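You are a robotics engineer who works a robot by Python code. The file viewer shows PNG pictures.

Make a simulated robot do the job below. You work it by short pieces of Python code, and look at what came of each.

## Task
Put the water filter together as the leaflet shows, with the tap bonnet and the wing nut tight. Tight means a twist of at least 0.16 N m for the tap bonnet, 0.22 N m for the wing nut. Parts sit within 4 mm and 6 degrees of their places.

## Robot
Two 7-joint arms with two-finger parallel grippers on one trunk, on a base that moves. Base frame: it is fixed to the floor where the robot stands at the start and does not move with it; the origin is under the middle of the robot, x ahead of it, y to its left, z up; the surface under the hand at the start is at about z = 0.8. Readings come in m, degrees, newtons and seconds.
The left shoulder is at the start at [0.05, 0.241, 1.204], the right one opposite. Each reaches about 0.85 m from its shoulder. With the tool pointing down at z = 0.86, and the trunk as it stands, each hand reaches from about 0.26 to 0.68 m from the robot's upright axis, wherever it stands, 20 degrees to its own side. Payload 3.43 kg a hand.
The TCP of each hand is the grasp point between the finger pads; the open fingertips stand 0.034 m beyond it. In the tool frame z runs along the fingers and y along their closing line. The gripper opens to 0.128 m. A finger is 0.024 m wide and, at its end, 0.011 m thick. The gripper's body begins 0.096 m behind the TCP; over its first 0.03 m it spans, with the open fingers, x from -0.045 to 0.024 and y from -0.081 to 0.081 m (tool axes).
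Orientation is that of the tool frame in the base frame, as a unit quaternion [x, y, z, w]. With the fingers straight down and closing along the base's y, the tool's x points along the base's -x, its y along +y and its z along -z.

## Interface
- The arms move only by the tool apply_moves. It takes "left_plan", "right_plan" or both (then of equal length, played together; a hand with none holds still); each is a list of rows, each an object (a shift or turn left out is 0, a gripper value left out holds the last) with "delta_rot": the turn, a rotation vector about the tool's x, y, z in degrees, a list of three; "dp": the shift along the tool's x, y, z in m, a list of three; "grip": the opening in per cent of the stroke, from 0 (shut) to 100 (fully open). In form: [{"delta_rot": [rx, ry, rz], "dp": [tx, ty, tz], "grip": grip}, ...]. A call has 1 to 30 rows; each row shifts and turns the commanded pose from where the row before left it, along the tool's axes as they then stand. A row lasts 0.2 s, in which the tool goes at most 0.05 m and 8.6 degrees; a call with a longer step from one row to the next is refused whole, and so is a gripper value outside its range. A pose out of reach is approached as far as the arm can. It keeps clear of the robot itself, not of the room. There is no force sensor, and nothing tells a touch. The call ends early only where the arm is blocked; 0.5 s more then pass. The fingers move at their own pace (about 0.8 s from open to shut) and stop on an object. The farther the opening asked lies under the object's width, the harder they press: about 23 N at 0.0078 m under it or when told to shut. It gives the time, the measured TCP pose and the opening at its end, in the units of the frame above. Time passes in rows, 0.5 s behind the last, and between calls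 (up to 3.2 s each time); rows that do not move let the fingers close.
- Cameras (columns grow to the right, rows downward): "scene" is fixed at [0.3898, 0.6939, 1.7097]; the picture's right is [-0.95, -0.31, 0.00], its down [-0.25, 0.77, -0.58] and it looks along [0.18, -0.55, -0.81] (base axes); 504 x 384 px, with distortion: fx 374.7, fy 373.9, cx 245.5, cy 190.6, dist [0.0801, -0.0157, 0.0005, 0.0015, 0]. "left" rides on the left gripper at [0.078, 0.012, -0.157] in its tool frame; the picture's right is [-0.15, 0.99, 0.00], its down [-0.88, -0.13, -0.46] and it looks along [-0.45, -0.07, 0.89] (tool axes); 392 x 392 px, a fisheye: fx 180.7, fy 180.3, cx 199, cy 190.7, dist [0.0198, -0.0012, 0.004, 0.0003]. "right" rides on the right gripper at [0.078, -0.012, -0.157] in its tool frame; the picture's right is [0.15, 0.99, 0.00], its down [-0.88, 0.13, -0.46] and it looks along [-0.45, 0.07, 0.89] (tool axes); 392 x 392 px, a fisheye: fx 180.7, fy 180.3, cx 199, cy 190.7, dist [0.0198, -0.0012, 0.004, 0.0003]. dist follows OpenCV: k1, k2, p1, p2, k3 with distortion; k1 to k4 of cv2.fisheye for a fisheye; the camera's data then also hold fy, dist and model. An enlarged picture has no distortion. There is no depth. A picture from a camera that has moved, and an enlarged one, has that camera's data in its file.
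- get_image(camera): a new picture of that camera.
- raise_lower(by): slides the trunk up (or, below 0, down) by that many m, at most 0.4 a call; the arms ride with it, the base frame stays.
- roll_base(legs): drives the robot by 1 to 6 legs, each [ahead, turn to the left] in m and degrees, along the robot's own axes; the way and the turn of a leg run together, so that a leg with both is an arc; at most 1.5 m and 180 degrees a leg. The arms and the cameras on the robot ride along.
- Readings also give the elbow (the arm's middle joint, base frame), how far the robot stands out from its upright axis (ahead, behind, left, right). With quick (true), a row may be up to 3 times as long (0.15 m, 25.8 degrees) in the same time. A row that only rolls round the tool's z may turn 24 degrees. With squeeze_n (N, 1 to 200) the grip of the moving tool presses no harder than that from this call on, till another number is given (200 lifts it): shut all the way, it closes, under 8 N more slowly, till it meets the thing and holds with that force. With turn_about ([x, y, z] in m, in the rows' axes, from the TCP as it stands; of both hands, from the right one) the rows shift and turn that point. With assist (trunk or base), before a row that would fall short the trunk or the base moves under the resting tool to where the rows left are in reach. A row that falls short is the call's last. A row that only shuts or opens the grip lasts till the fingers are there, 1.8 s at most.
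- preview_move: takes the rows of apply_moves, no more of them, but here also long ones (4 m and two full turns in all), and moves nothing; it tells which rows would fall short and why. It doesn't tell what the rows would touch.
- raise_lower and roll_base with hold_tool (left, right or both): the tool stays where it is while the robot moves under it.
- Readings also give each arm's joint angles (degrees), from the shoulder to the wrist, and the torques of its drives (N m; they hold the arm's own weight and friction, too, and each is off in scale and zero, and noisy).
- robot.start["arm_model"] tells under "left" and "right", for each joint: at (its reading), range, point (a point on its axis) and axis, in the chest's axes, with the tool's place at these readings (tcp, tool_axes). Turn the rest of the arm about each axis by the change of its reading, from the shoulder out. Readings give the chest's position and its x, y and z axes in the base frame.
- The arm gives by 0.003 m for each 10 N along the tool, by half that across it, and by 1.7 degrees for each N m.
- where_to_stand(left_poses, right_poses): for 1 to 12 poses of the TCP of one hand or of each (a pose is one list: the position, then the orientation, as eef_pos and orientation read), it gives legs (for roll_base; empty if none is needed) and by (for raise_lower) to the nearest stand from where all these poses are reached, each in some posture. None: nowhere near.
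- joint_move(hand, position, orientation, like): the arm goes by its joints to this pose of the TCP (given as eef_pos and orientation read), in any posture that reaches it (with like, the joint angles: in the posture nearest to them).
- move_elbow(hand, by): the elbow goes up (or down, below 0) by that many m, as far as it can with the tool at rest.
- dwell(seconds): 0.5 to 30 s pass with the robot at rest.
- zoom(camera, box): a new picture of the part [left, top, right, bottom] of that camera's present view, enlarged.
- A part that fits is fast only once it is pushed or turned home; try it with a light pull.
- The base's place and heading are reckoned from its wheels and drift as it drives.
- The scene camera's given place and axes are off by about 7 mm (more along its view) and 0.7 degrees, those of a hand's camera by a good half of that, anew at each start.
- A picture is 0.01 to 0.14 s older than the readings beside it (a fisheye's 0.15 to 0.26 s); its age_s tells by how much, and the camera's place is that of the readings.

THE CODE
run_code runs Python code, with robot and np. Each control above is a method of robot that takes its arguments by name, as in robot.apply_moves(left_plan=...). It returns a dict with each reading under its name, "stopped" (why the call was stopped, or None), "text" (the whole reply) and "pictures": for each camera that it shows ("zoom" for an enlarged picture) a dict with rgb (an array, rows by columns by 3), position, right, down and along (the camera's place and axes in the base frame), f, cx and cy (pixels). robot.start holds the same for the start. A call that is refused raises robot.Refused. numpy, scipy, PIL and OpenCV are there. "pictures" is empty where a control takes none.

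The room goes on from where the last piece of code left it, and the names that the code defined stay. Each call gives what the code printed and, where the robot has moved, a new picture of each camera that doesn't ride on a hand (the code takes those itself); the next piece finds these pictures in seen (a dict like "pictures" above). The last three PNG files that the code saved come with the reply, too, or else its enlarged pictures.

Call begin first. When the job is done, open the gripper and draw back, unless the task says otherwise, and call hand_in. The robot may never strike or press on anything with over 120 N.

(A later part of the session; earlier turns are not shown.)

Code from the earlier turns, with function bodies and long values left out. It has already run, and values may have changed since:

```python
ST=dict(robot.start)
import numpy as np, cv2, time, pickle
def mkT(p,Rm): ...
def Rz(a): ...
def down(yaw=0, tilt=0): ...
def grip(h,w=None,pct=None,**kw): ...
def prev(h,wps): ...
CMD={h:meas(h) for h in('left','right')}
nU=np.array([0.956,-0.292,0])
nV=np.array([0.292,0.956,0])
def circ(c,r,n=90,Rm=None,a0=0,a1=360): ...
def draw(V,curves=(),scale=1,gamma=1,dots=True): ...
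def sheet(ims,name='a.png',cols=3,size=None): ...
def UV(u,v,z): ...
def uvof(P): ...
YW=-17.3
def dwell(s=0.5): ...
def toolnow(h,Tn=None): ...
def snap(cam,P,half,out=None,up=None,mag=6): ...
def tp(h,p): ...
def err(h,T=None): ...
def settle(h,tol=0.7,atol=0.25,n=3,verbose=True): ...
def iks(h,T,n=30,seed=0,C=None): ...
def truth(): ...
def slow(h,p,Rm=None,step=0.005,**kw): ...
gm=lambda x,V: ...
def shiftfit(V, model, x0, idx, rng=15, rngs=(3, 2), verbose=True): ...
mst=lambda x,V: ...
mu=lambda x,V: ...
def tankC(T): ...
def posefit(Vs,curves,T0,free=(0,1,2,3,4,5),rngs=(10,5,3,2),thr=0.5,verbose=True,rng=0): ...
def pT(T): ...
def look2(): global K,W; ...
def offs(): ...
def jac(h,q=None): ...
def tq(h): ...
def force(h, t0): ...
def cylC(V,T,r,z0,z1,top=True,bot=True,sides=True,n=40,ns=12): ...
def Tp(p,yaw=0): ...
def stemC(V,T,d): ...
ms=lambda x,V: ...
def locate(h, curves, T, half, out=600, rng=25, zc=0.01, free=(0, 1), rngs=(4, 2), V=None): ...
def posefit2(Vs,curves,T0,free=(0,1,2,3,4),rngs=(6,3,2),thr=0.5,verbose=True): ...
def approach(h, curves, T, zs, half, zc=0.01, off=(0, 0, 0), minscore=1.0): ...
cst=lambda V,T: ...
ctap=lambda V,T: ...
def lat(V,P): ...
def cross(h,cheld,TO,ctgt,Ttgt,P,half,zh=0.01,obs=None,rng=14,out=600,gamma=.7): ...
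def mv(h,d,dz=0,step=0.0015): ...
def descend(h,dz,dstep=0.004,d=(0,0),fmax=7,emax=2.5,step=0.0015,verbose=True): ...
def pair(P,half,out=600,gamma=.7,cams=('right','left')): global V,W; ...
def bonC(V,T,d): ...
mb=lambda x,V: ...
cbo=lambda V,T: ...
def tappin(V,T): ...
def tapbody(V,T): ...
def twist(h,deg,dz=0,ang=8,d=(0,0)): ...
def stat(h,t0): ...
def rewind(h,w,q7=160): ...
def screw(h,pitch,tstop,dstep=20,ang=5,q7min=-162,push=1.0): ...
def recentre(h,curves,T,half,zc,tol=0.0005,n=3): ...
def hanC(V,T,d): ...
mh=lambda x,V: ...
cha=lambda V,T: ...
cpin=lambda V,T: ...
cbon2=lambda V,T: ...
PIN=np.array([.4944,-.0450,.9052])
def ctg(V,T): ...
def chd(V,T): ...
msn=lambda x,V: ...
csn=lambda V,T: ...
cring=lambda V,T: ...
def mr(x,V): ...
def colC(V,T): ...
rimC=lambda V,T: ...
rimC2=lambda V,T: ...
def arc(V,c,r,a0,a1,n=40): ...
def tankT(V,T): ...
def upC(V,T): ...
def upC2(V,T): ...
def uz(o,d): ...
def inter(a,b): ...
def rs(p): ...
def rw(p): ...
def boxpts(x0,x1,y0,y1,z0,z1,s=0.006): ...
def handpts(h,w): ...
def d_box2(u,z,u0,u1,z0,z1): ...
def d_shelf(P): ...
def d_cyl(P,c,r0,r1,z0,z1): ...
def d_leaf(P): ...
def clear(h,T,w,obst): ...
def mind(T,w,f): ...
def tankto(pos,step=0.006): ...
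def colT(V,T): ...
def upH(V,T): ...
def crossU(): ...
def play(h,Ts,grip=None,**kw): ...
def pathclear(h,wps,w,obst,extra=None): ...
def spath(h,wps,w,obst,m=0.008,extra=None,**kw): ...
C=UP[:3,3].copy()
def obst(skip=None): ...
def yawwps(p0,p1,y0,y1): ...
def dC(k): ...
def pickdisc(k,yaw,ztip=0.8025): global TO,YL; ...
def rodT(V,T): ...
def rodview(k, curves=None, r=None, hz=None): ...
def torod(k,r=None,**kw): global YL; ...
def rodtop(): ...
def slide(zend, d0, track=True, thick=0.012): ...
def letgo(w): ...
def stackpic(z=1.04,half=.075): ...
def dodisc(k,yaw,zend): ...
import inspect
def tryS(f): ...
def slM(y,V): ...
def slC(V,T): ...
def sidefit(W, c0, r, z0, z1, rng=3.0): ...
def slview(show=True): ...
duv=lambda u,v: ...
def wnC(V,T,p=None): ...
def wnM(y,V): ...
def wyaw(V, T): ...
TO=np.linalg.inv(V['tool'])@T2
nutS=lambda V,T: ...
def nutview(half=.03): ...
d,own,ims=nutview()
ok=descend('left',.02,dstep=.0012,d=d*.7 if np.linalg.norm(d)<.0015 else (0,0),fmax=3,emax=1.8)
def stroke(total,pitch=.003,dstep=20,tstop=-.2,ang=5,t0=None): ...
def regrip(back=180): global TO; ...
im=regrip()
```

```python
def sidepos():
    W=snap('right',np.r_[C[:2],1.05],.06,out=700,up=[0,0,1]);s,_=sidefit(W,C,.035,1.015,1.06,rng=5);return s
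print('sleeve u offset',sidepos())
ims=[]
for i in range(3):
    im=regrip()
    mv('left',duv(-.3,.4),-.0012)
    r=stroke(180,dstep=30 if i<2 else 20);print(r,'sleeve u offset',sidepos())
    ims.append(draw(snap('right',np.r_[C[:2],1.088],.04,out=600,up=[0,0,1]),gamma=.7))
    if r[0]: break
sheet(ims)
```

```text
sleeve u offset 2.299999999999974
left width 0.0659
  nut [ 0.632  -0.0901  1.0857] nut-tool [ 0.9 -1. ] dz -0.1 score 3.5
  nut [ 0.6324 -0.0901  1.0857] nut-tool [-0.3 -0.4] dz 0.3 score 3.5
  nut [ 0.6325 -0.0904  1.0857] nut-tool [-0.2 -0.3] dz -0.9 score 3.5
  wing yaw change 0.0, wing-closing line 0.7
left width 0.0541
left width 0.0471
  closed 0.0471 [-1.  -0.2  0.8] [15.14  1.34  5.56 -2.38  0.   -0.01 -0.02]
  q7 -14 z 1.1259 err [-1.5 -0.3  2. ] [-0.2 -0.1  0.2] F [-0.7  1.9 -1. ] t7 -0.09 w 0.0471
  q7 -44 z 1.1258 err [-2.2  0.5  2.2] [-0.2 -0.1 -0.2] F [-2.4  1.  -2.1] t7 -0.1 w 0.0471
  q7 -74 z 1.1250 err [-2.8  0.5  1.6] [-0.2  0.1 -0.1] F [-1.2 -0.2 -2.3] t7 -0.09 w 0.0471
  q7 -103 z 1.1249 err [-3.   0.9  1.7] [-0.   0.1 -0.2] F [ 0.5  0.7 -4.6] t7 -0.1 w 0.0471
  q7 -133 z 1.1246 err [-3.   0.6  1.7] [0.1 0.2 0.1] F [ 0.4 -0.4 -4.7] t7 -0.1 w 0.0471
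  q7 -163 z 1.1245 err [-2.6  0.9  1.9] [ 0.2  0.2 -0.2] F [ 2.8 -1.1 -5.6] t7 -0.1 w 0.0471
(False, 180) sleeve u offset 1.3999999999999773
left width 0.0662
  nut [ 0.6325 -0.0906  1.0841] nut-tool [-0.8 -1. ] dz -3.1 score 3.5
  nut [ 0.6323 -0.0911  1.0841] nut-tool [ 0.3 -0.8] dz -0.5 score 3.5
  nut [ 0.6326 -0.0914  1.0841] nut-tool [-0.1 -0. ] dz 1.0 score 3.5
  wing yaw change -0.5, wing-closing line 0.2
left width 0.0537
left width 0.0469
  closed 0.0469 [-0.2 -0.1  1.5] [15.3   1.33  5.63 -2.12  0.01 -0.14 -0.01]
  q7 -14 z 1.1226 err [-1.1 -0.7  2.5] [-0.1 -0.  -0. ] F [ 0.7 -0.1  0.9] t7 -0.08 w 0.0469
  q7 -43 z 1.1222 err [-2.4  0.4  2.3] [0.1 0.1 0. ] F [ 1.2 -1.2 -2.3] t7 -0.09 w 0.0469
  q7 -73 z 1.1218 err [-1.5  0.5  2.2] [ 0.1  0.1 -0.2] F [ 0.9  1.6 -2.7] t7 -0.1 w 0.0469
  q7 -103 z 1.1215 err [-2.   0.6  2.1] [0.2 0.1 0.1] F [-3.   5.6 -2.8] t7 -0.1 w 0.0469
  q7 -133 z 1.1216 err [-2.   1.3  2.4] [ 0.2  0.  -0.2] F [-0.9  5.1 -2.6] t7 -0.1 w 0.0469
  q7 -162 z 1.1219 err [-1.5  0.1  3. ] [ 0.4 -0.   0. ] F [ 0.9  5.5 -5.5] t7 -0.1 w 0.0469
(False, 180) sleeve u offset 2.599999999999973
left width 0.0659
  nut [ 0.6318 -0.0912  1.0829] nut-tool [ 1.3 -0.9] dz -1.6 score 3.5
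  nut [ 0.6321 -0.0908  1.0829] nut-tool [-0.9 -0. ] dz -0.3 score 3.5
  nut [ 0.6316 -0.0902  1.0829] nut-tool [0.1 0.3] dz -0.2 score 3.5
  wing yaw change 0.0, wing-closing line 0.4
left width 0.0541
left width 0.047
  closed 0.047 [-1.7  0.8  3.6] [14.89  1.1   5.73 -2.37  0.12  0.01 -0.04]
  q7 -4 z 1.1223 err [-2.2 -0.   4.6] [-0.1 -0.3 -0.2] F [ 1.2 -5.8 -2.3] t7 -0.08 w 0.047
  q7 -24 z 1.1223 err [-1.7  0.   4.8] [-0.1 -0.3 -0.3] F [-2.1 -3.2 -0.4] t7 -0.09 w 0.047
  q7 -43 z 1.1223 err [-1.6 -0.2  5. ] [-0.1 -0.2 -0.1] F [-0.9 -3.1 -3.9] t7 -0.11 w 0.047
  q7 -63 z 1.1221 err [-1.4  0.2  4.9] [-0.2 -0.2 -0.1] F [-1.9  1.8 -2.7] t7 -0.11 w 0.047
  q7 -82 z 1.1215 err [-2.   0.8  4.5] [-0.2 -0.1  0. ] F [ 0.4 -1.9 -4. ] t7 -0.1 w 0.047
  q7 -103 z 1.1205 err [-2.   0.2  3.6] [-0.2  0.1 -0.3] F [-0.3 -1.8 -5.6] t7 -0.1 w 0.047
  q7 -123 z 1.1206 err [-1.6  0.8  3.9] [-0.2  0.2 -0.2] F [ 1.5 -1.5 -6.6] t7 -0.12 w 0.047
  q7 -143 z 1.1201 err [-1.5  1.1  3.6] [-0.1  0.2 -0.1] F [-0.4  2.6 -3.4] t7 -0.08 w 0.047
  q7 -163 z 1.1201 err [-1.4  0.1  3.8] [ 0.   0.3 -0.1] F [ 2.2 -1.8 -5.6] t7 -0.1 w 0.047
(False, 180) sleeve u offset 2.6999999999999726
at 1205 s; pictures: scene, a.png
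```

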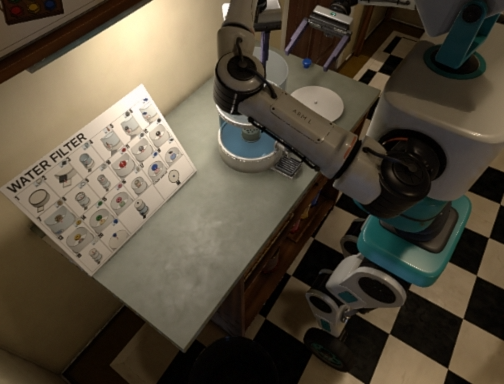

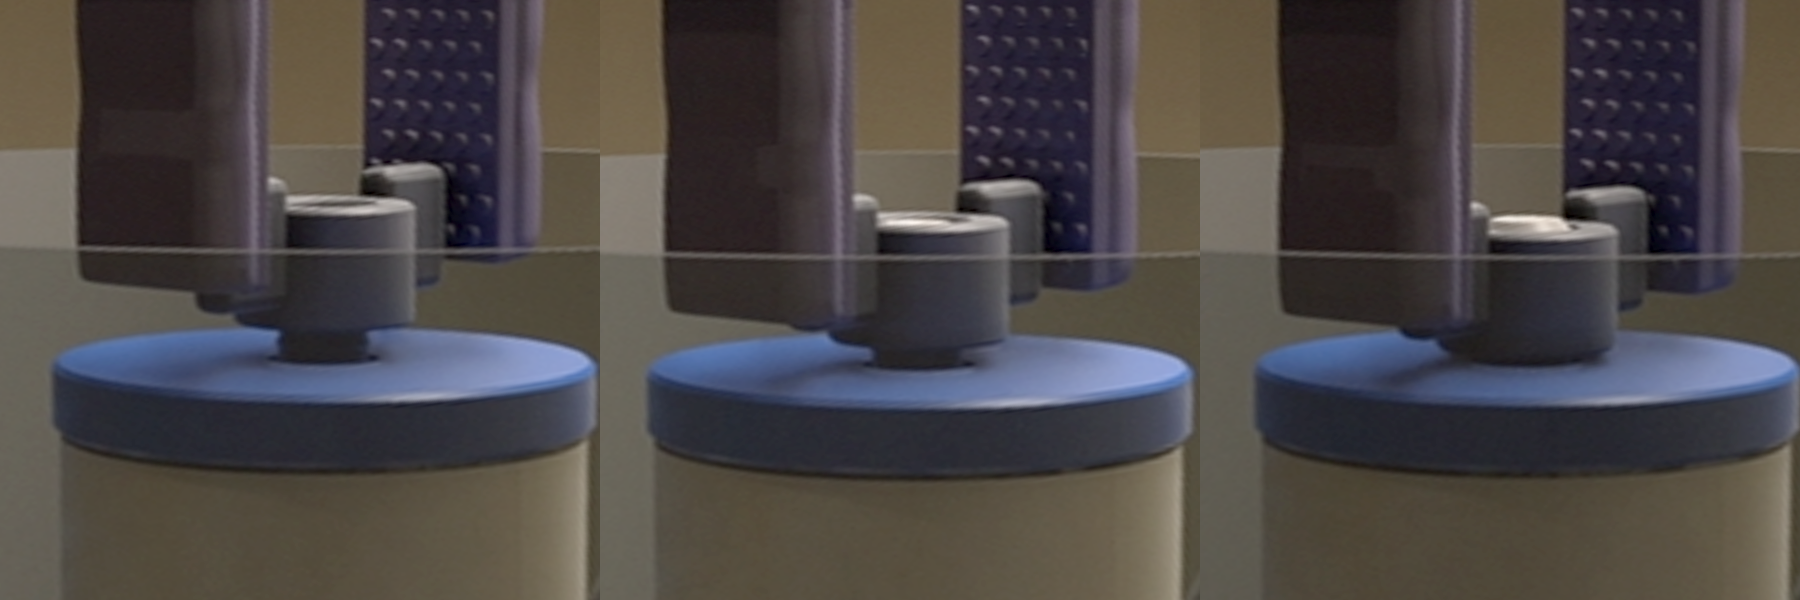

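```python
tap0=draw(snap('scene',np.r_[PIN[:2],.87],.09,out=600,up=[0,0,1]),gamma=.7)
im=regrip()
mv('left',duv(-.6,.8),-.0012)
T0q=tq('left')
r=stroke(180,dstep=10,ang=4,tstop=-.18,t0=T0q);print(r,'sleeve u offset',sidepos())
sheet([im]+pair(np.r_[C[:2],1.088],.04,out=600,cams=('left','right')))
```

```text
left width 0.0659
  nut [ 0.631  -0.0915  1.0804] nut-tool [0.1 0.5] dz -3.5 score 3.6
  nut [ 0.6312 -0.0912  1.0804] nut-tool [0.2 0.7] dz -0.9 score 3.6
  nut [ 0.6314 -0.0912  1.0804] nut-tool [-0.1 -0.2] dz 0.2 score 3.6
  wing yaw change -0.5, wing-closing line 0.0
left width 0.054
left width 0.0472
  closed 0.0472 [-2.2 -1.5  4.8] [15.18  1.41  5.62 -2.34 -0.01  0.02 -0.02]
  q7 6 z 1.1194 err [-3.3 -0.8  5.9] [-0.  -0.2  0.2] F [ 0.9 -0.5 -1.3] t7 -0.09 w 0.0472
  q7 -3 z 1.1193 err [-3.6 -0.8  5.9] [-0.  -0.1  0.3] F [ 1.1 -1.1 -3.4] t7 -0.08 w 0.0472
  q7 -13 z 1.1190 err [-3.2 -1.   5.6] [-0.1 -0.2  0.3] F [-3.   1.4 -4.3] t7 -0.09 w 0.0472
  q7 -23 z 1.1191 err [-3.4 -0.9  5.9] [-0.2 -0.1  0.2] F [-1.   1.8 -4.4] t7 -0.08 w 0.0472
  q7 -33 z 1.1190 err [-3.2 -0.6  5.9] [-0.1 -0.1  0. ] F [-2.6  0.5 -2. ] t7 -0.1 w 0.0472
  q7 -43 z 1.1190 err [-2.3 -0.1  5.9] [-0.1 -0.1 -0.1] F [-0.6  1.7 -4.3] t7 -0.1 w 0.0472
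  q7 -53 z 1.1189 err [-1.4  0.4  5.8] [-0.2 -0.1  0.2] F [ 0.6  1.5 -4.2] t7 -0.1 w 0.0472
  q7 -63 z 1.1185 err [-1.8  0.   5.5] [-0.2 -0.   0.1] F [ 1.5 -1.1 -4.9] t7 -0.09 w 0.0472
  q7 -73 z 1.1187 err [-1.9 -0.2  5.8] [-0.2  0.1 -0. ] F [ 0.5  1.8 -4. ] t7 -0.1 w 0.0472
  q7 -82 z 1.1185 err [-1.9  0.1  5.7] [-0.2  0.1  0.3] F [ 2.5 -1.7 -4.7] t7 -0.09 w 0.0472
  q7 -92 z 1.1189 err [-1.6  0.6  6.2] [-0.2  0.1 -0.1] F [ 1.9 -1.5 -4.6] t7 -0.09 w 0.0472
  q7 -102 z 1.1185 err [-1.3  0.4  5.9] [-0.2  0.1  0.3] F [ 0.5  3.1 -3.9] t7 -0.09 w 0.0472
  q7 -112 z 1.1182 err [-2.1  0.1  5.7] [-0.1  0.2  0.4] F [ 0.8  3.4 -4.1] t7 -0.09 w 0.0472
  q7 -122 z 1.1183 err [-1.9  0.4  5.9] [0.  0.1 0.3] F [  3.5   0.4 -11.2] t7 0.0 w 0.0472
  q7 -132 z 1.1184 err [-1.1 -1.5  6.1] [-0.1  0.1  0.2] F [  0.8   2.4 -11.3] t7 0.0 w 0.0472
  q7 -142 z 1.1181 err [-1.9 -0.4  5.8] [-0.1  0.2  0.3] F [  2.5  -0.4 -12.7] t7 0.03 w 0.0472
  q7 -152 z 1.1182 err [-1.5 -1.3  6. ] [-0.   0.1  0. ] F [  2.    1.2 -11.8] t7 -0.08 w 0.0472
  q7 -162 z 1.1180 err [-0.9 -1.   5.9] [0.1 0.  0.3] F [  3.7  -1.5 -12.6] t7 -0.06 w 0.0472
(False, 180) sleeve u offset 1.5999999999999766
at 1233 s; pictures: scene, a.png
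```

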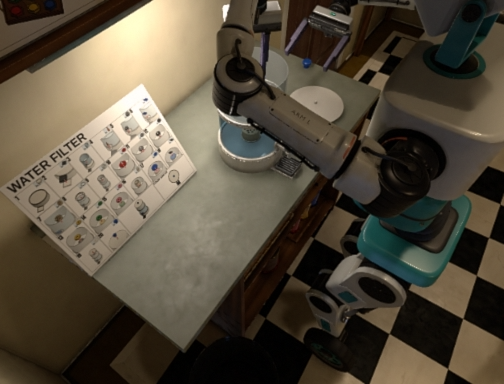

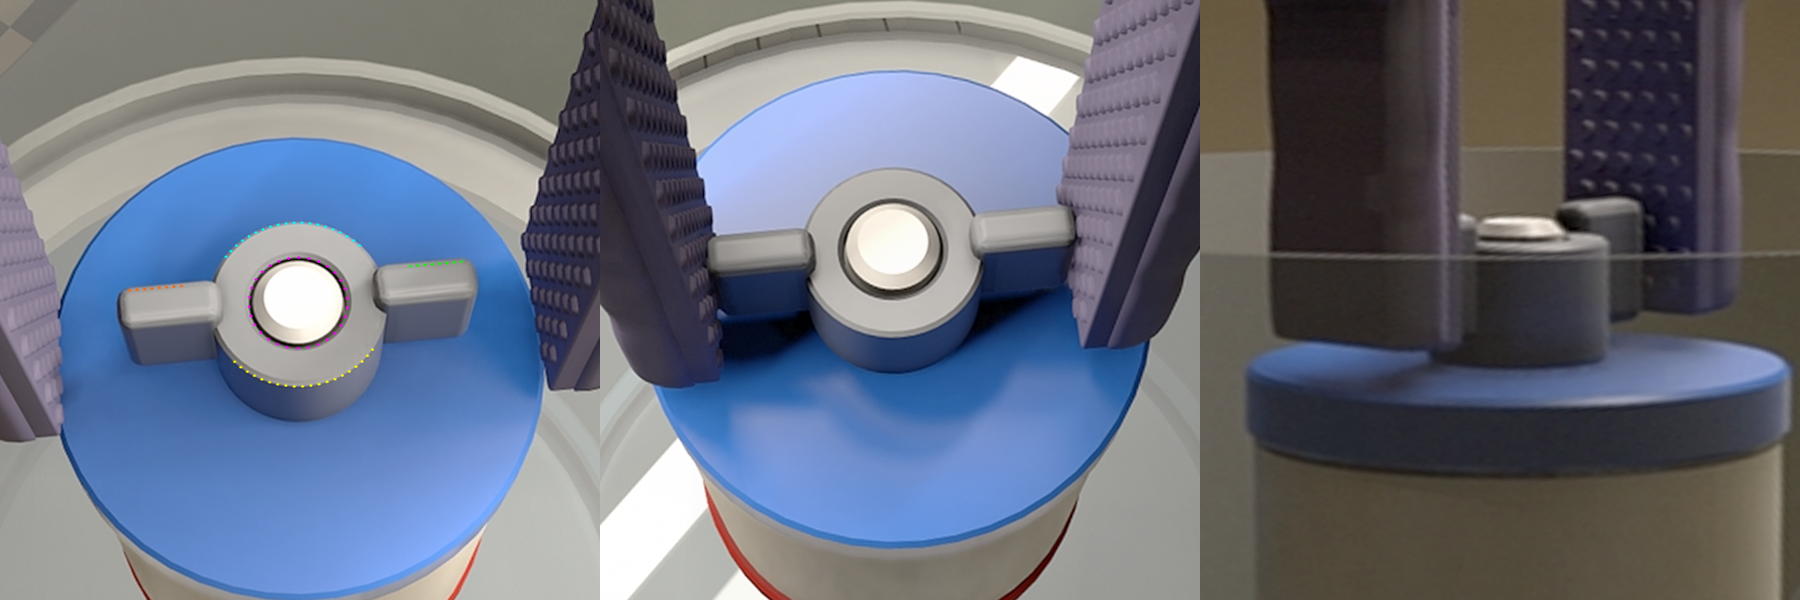

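```python
im=regrip()
T0q=tq('left')
mv('left',duv(-.3,.4),-.002);stat('left',T0q)
r=stroke(120,dstep=5,ang=2.5,tstop=-.18,t0=T0q);print(r,'sleeve u offset',sidepos())
sheet([im]+pair(np.r_[C[:2],1.088],.04,out=600,cams=('left','right')))
```

```text
left width 0.0658
  nut [ 0.6308 -0.0898  1.0788] nut-tool [ 0.6 -1. ] dz -2.1 score 3.5
  nut [ 0.6308 -0.09    1.0788] nut-tool [-0.   0.3] dz -0.4 score 3.4
  wing yaw change 0.0, wing-closing line 0.3
left width 0.0542
left width 0.0469
  closed 0.0469 [-2.6 -0.6  6.5] [15.16  1.38  5.63 -2.33  0.02 -0.01 -0.04]
  q7 16 z 1.1187 err [-2.5 -0.9  8.5] [-0.  -0.3 -0. ] F [ 1.8 -2.5  3.8] t7 -0.02 w 0.0469
  q7 12 z 1.1181 err [-2.9 -1.2  8. ] [-0.1 -0.2  0.5] F [ 0.1 -1.5  3.8] t7 -0.09 w 0.0469
  q7 7 z 1.1185 err [-2.7 -1.   8.4] [-0.1 -0.2  0.5] F [ 0.6 -3.1  4.1] t7 -0.1 w 0.0469
  q7 2 z 1.1182 err [-2.3 -1.4  8.2] [-0.1 -0.2  0.3] F [-0.4 -2.2  2.2] t7 -0.07 w 0.0469
  q7 -3 z 1.1181 err [-2.7 -1.1  8.1] [-0.1 -0.1  0.5] F [-1.2 -1.9  2.1] t7 -0.1 w 0.0469
  q7 -8 z 1.1182 err [-2.8 -1.4  8.2] [-0.2 -0.2  0.3] F [-0.6 -2.7  3.6] t7 -0.09 w 0.0469
  q7 -13 z 1.1182 err [-3.  -0.9  8.3] [-0.2 -0.3  0.5] F [ 1.  -2.   6.3] t7 -0.09 w 0.0469
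  q7 -18 z 1.1179 err [-2.7 -0.9  8.1] [-0.2 -0.1  0.3] F [ 1.1 -2.7  4.4] t7 -0.08 w 0.0469
  q7 -23 z 1.1179 err [-3.2 -1.2  8.1] [-0.2 -0.2  0.4] F [ 1.  -1.6  2.5] t7 -0.09 w 0.0469
  q7 -28 z 1.1184 err [-2.  -0.5  8.6] [-0.2 -0.1  0.8] F [ 1.6 -3.7  1.6] t7 -0.29 w 0.0469
(True, 45) sleeve u offset 1.2999999999999776
at 1249 s; pictures: scene, a.png
```

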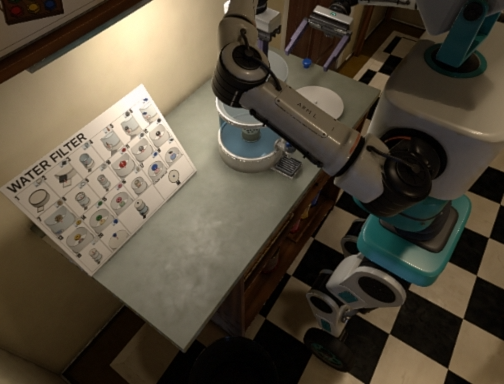

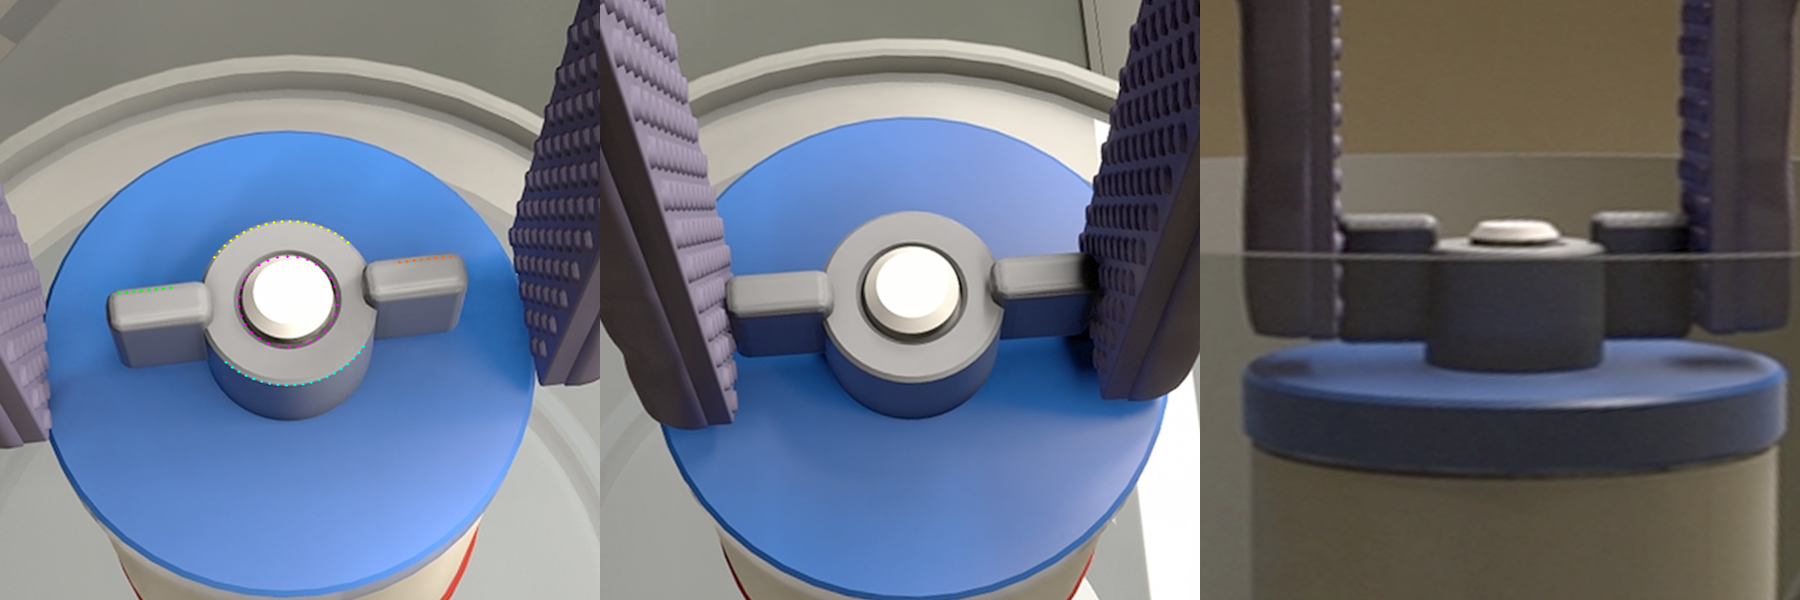

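```python
mv('left',[0,0],-.0025);stat('left',T0q)
hist=[]
for i in range(8):
    twist('left',-1.5,ang=.75);stat('left',T0q);hist.append(tq('left')[6])
    if hist[-1]<-.46: break
    if len(hist)>3 and hist[-1]>min(hist[:-3])-.02: print('plateau');break
tap1=draw(snap('scene',np.r_[PIN[:2],.87],.09,out=600,up=[0,0,1]),gamma=.7)
sheet(pair(np.r_[C[:2],1.088],.04,out=600,cams=('left','right')));sheet([tap0,tap1],name='b.png')
```

```text
q7 -28 z 1.1180 err [-2.2 -0.8 10.7] [-0.1 -0.1  0.6] F [ 1.7 -1.8  4. ] t7 -0.16 w 0.0469
  q7 -29 z 1.1181 err [-2.2 -0.7 10.8] [-0.2 -0.1  0.7] F [ 2.4 -2.1  5.9] t7 -0.29 w 0.0469
  q7 -30 z 1.1181 err [-2.4 -1.  10.9] [-0.1 -0.1  0.8] F [ 1.2 -0.9  6.5] t7 -0.3 w 0.0469
  q7 -32 z 1.1181 err [-1.8 -1.7 10.8] [-0.3 -0.1  0.8] F [ 2.2 -3.6  6.9] t7 -0.28 w 0.0469
  q7 -34 z 1.1177 err [-1.5 -1.4 10.4] [-0.2 -0.1  1.1] F [ 2.7 -2.8  7.5] t7 -0.32 w 0.0469
  q7 -35 z 1.1176 err [-1.4 -1.3 10.3] [-0.3 -0.   0.9] F [ 1.5 -2.   8.2] t7 -0.35 w 0.0469
  q7 -36 z 1.1182 err [-1.6 -1.4 11. ] [-0.2  0.   1.2] F [ 3.5 -1.3  8.5] t7 -0.34 w 0.0469
  q7 -38 z 1.1181 err [-1.5 -1.3 10.8] [-0.2 -0.   1.1] F [ 2.  -1.9  8. ] t7 -0.36 w 0.0469
  q7 -40 z 1.1178 err [-1.7 -1.2 10.5] [-0.2 -0.   0.9] F [ 1.7 -1.4 10.1] t7 -0.37 w 0.0469
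at 1255 s; pictures: scene, a.png, b.png
```

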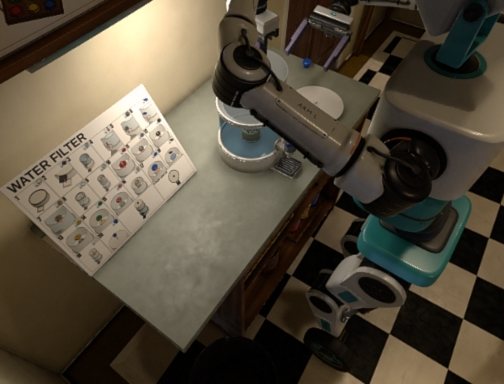

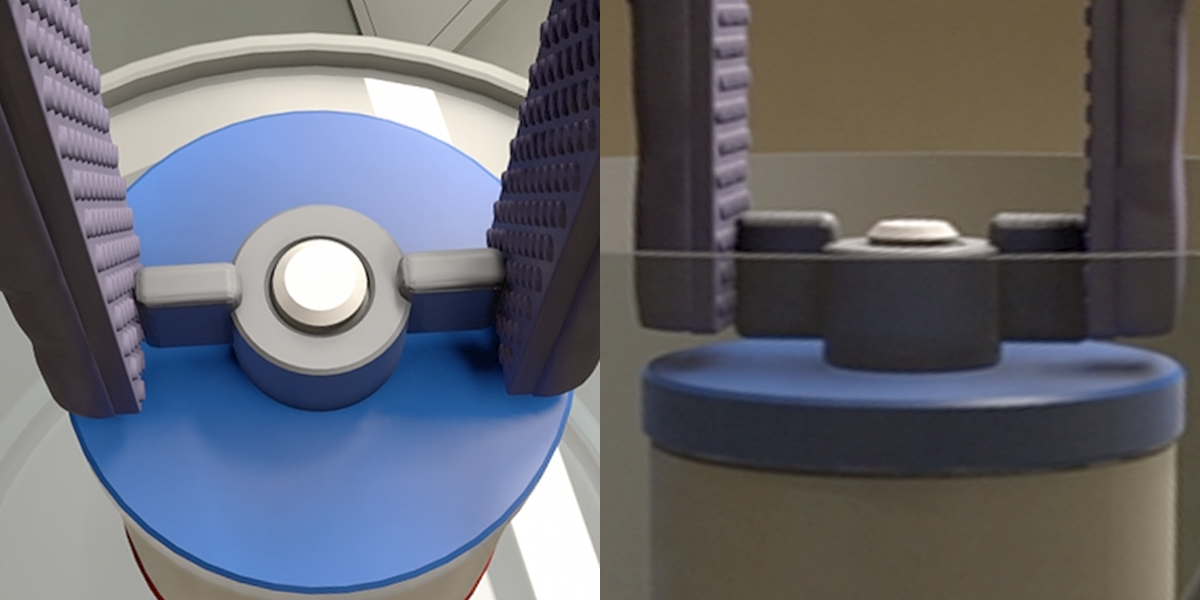

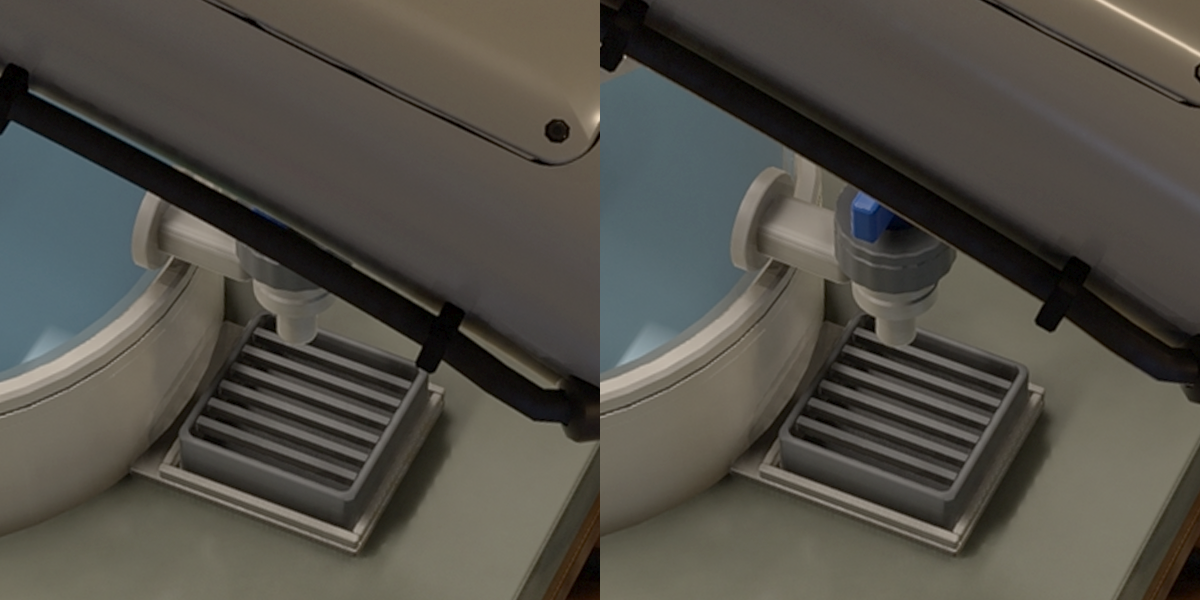

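```python
for j in range(3):
    mv('left',[0,0],-.002);stat('left',T0q)
    for i in range(2):
        twist('left',-1.5,ang=.75);stat('left',T0q);hist.append(tq('left')[6])
        if hist[-1]<-.48: break
    if hist[-1]<-.48: break
tap2=draw(snap('scene',np.r_[PIN[:2],.87],.09,out=600,up=[0,0,1]),gamma=.7)
sheet(pair(np.r_[C[:2],1.088],.04,out=600,cams=('left','right'))+[tap2])
```

```text
q7 -40 z 1.1180 err [-1.4 -1.3 12.7] [-0.3  0.   0.5] F [ 2.7 -1.3 13.5] t7 -0.2 w 0.0469
  q7 -41 z 1.1177 err [-2.1 -1.5 12.4] [-0.5 -0.1  0.9] F [ 3.2 -2.7 13.7] t7 -0.36 w 0.0469
  q7 -42 z 1.1180 err [-1.9 -1.6 12.7] [-0.3 -0.1  1. ] F [ 1.3  0.9 12.1] t7 -0.4 w 0.0469
  q7 -43 z 1.1179 err [-1.6 -1.5 14.6] [-0.3 -0.1  0.6] F [ 1.8  0.4 15.4] t7 -0.23 w 0.0469
  q7 -44 z 1.1178 err [-1.7 -1.4 14.5] [-0.3 -0.1  1.1] F [ 2.1  0.8 15.7] t7 -0.39 w 0.0469
  q7 -46 z 1.1173 err [-1.6  0.1 14. ] [-0.1 -0.1  1. ] F [-1.2  2.3 15.5] t7 -0.39 w 0.0469
  q7 -46 z 1.1175 err [-2.  -0.1 16.2] [-0.2 -0.1  0.6] F [ 0.8 -1.6 18.8] t7 -0.24 w 0.0469
  q7 -47 z 1.1170 err [-1.9  0.3 15.7] [-0.3 -0.2  1. ] F [ 2.   1.2 18.9] t7 -0.34 w 0.0469
  q7 -48 z 1.1179 err [-1.9 -0.7 16.6] [-0.1 -0.2  1.2] F [ 0.5  2.9 19.5] t7 -0.42 w 0.0469
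at 1262 s; pictures: scene, a.png
```

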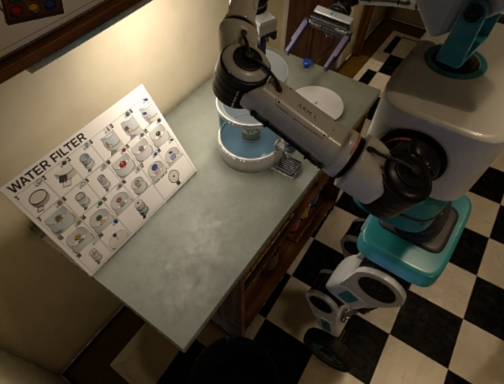

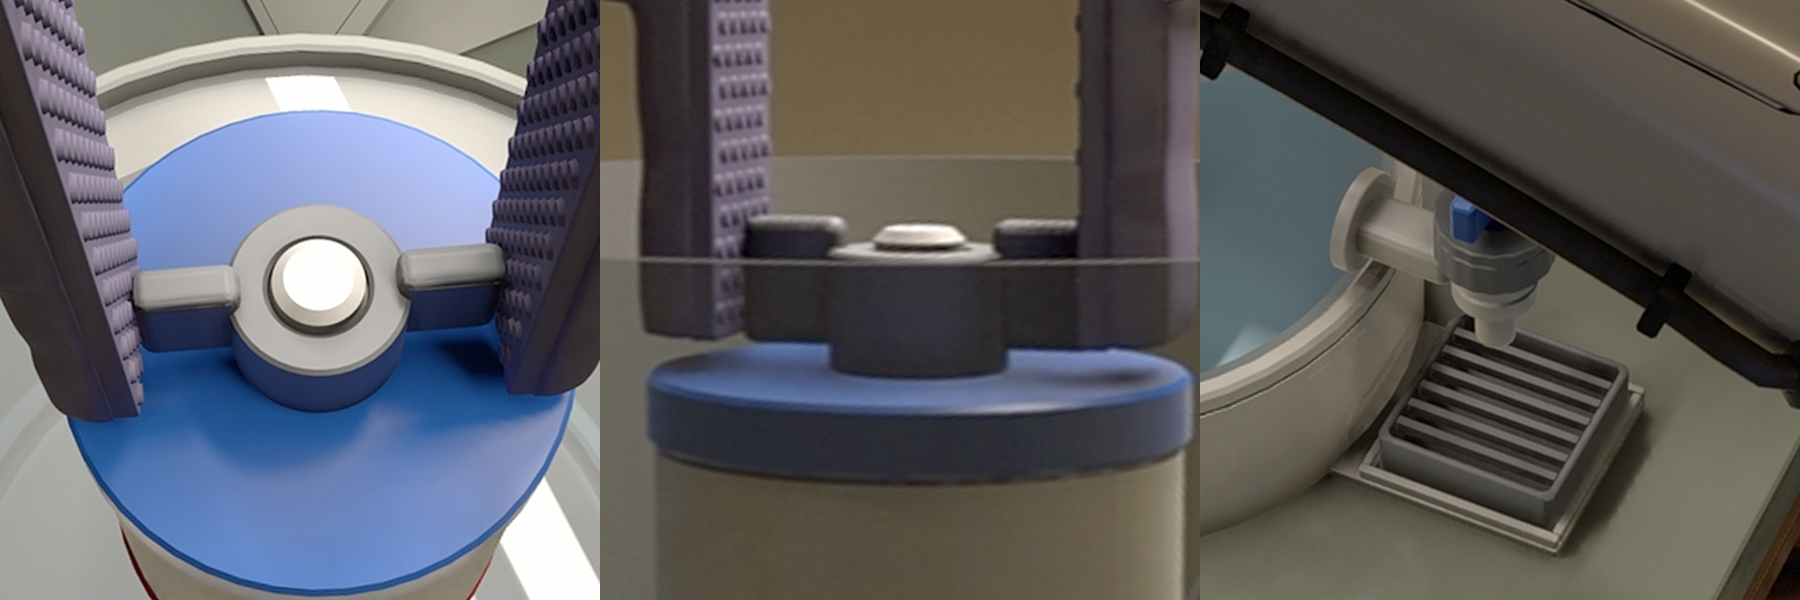

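```python
for i in range(4):
    twist('left',-1.5,ang=.75);stat('left',T0q);hist.append(tq('left')[6])
    if hist[-1]<-.46: break
print(hist)
# unload the push first, then the twist, then open
mv('left',[0,0],.0075,step=.002);stat('left',T0q)
twist('left',.8,ang=.8);stat('left',T0q)
grip('left',w=.066);dwell();stat('left',T0q)
slow('left',CMD['left'][:3,3]+[0,0,.035],step=.008);dwell()
sheet(pair(np.r_[C[:2],1.085],.05,out=800,cams=('left','right')))
```

```text
q7 -49 z 1.1175 err [-2.3 -0.4 16.2] [-0.2 -0.5  1.3] F [ 6.  -2.7 17.7] t7 -0.45 w 0.0469
  q7 -51 z 1.1170 err [-2.1 -0.3 15.7] [-0.2 -0.3  1.3] F [ 2.6  0.1 19. ] t7 -0.45 w 0.0469
  q7 -53 z 1.1173 err [-1.8 -0.2 16. ] [-0.1 -0.5  0.9] F [ 3.2 -2.2 16.7] t7 -0.46 w 0.0469
  q7 -54 z 1.1172 err [-1.7 -0.1 15.9] [-0.2 -0.4  1.2] F [ 1.3  0.5 15. ] t7 -0.48 w 0.0471
[np.float64(-0.29), np.float64(-0.3), np.float64(-0.28), np.float64(-0.32), np.float64(-0.35), np.float64(-0.34), np.float64(-0.36), np.float64(-0.37), np.float64(-0.36), np.float64(-0.4), np.float64(-0.39), np.float64(-0.39), np.float64(-0.34), np.float64(-0.42), np.float64(-0.45), np.float64(-0.45), np.float64(-0.46), np.float64(-0.48)]
  q7 -54 z 1.1174 err [-1.6 -0.2  8.6] [-0.3 -0.2  0.6] F [ 2.1 -0.4  1.3] t7 -0.23 w 0.0473
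  q7 -54 z 1.1174 err [-1.2 -0.2  8.6] [-0.2 -0.4  0.1] F [2.8 0.6 1.9] t7 0.05 w 0.0473
left width 0.0664
  q7 -54 z 1.1172 err [-2.1 -0.9  8.4] [ 0.2 -0.1  0.1] F [ 2.3 -1.3 -0.8] t7 -0.03 w 0.0664
left pos [ 0.6329 -0.0887  1.151 ] yaw 45.5 z [ 0.003  0.003 -1.   ] err mm [-0.4  0.5  7.2] deg [ 0.19 -0.17  0.04] w 0.0664 q [111   6 -89  66 -72 101 -56]
at 1270 s; pictures: scene, a.png
```

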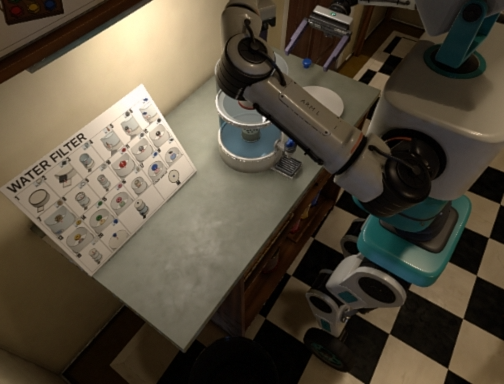

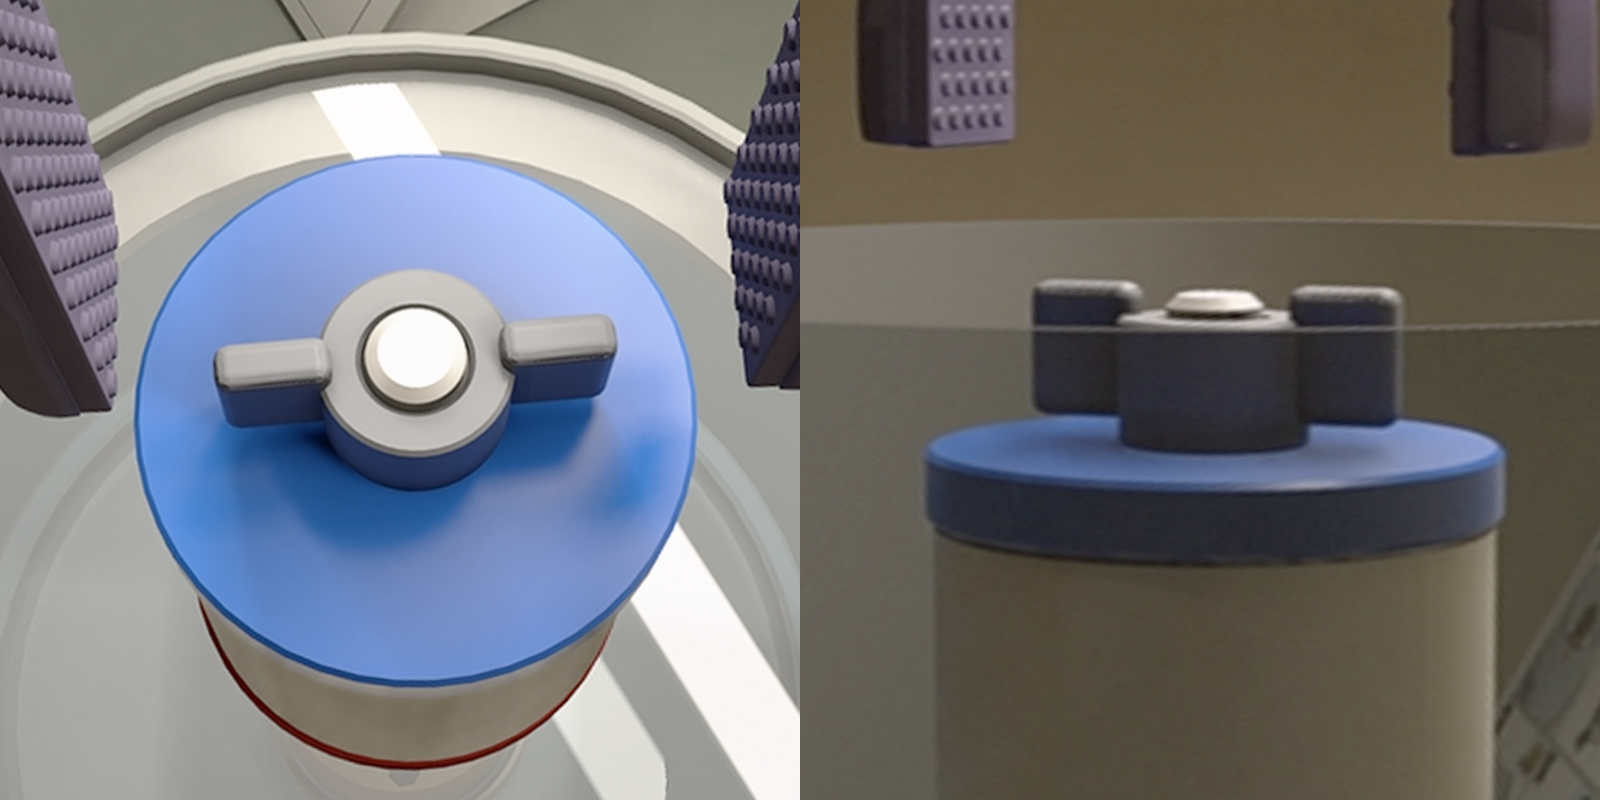

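```python
CMD['left'][:3,3]=toolnow('left')[:3,3]+[0,0,.001]
print(err('right'),ST['right_joint angles'])
wps=[(np.r_[C[:2],1.16],None),(UV(.53,.32,1.16),down(YW+90)),(UV(.58,.42,1.04),down(YW+90,-30)),(UV(.61,.40,1.0),down(YW+90,-68))]
print(prev('left',wps))
spath('left',wps,.066,obst(),step=.025,ang=6);dwell()
LD0=np.array([.475,-.36,.8]);print(uvof(LD0))
wps=[(UV(.56,-.22,1.0),down(YW-90,-30)),(UV(.52,-.21,.98),down(YW-90)),(UV(.50,-.20,.96),down(YW-45)),(UV(.48,-.20,.95),down(YW))]
print(prev('right',wps),pathclear('right',wps,.128,obst()))
sheet([draw(snap('left',np.r_[C[:2],1.0],.2,out=900,up=[0,0,1],mag=3),gamma=.7)])
```

```text
(array([ 3.1451,  0.7155, -0.5374]), array([ 0.0079, -0.248 , -0.338 ])) [56.7, 66.1, -65.0, 75.7, -31.8, 79.4, -95.6]
every row is in reach
left pos [0.6988 0.2061 0.9994] yaw 72.9 z [-0.27  -0.888 -0.372] err mm [-1.2  1.8 -0.6] deg [-0.24 -0.28  0.25] w 0.0664 q [  76   68  -92   70  -20   82 -105]
[ 0.5592 -0.2055  0.8   ]
every row is in reach {'shelf': (np.float64(0.1719200509435282), array([ 0.56, -0.22,  1.  ])), 'leaf': (np.float64(0.4570632704146011), array([ 0.59, -0.19,  1.  ])), 'stack': (np.float64(0.14113027896214514), array([ 0.52, -0.21,  0.98])), 'tap': (np.float64(0.19080311726247023), array([ 0.48, -0.2 ,  0.95]))}
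at 1276 s; pictures: scene, a.png
```

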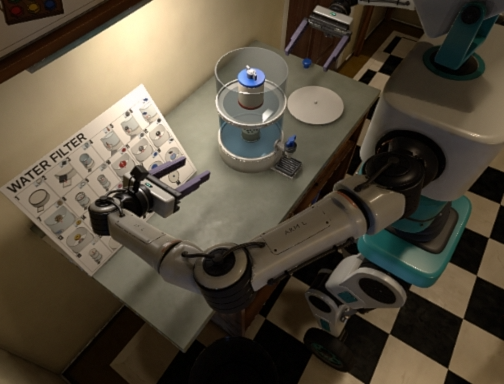

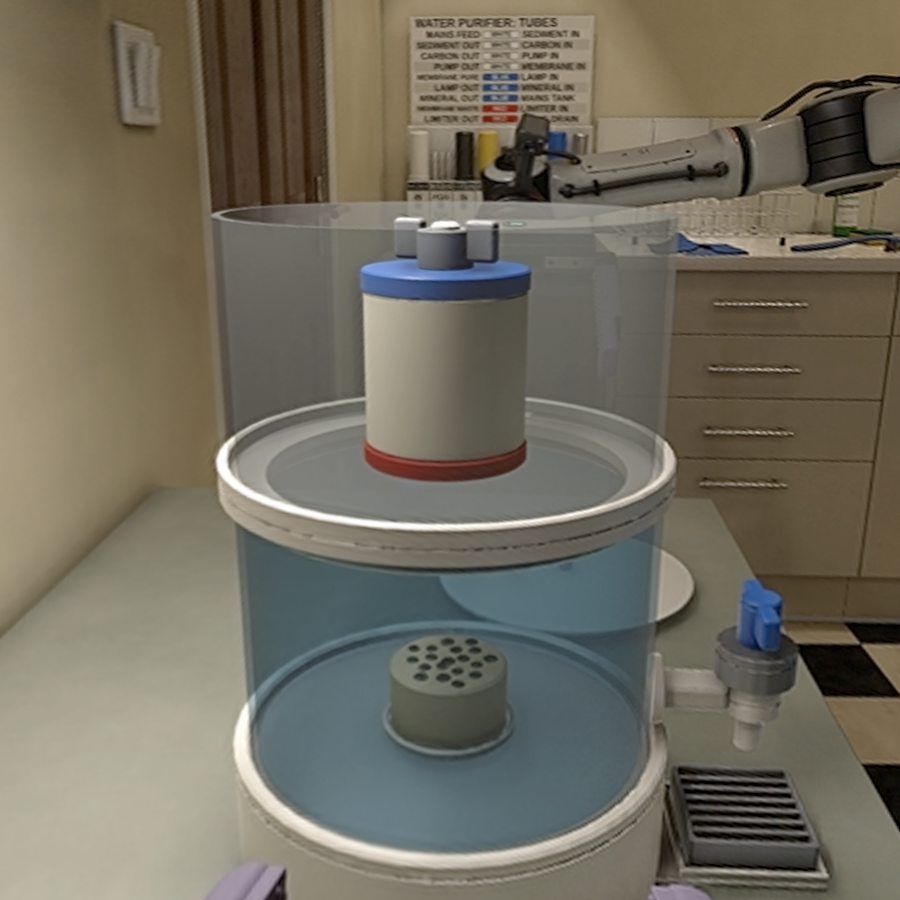

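```python
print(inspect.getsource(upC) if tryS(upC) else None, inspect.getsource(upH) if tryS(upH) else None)
P=np.r_[C[:2],1.05]
VL=snap('left',P,.125,out=800,up=[0,0,1],mag=4);VR=snap('right',P,.125,out=800,up=[0,0,1],mag=4);VS=snap('scene',P,.135,out=800,up=[0,0,1])
def upS(V,T):
    c=T[:3,3];z=T[:3,2]
    if V['cam']=='scene': return [arc(V,c+z*.1104,.0945,95,265,60),arc(V,c+z*.1104,.091,95,265,60),circ(c+z*.086,.0358,40)]+cylC(V,T,.0945,.03,.105,top=False,bot=False,ns=20)
    return cylC(V,T,.0945,.03,.105,top=False,bot=False,ns=30)+cylC(V,T,.035,.02,.07,top=False,bot=False,ns=20)
for X_ in(VL,VR,VS):
    t,_,s=locate(None,upS,Tp(C),0,V=X_,zc=.08,rng=20,rngs=(4,2));n=lat(X_,C);print(X_['cam'],'lat dir uv',np.array([n@nU[:2],n@nV[:2]]).round(2),'offset %.2f'%(n@(t[:2,3]-C[:2])*1000),((t[:2,3]-C[:2])*1000).round(1),'s %.1f'%s)
    X_['t']=t
sheet([draw(X_,upS(X_,X_['t']),gamma=.7) for X_ in(VL,VR,VS)],size=600)
spath('right',wps,.128,obst(),step=.02,ang=6,grip=40);dwell()
Va=snap('right',LD0+[0,0,.01],.125,out=850,up=[0,0,1],mag=4);Va2=snap('right',LD0+[0,0,.012],.03,out=850,up=[0,0,1])
sheet([draw(Va,gamma=.8),draw(Va2,gamma=.8)],name='b.png')
```

```text
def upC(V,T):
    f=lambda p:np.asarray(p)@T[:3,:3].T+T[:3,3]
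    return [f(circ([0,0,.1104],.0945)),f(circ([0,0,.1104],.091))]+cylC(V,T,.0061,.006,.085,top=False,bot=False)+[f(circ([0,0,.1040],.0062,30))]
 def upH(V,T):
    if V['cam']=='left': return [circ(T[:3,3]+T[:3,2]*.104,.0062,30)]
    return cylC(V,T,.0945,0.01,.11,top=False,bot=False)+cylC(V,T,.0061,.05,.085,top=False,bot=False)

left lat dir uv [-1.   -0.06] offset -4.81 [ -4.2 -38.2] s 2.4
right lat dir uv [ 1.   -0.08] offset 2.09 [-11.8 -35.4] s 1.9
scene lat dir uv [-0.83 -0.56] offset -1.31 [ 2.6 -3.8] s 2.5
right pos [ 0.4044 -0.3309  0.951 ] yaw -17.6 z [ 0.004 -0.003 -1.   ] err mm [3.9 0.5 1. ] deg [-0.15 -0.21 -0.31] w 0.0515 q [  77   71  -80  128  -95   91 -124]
at 1282 s; pictures: scene, a.png, b.png
```

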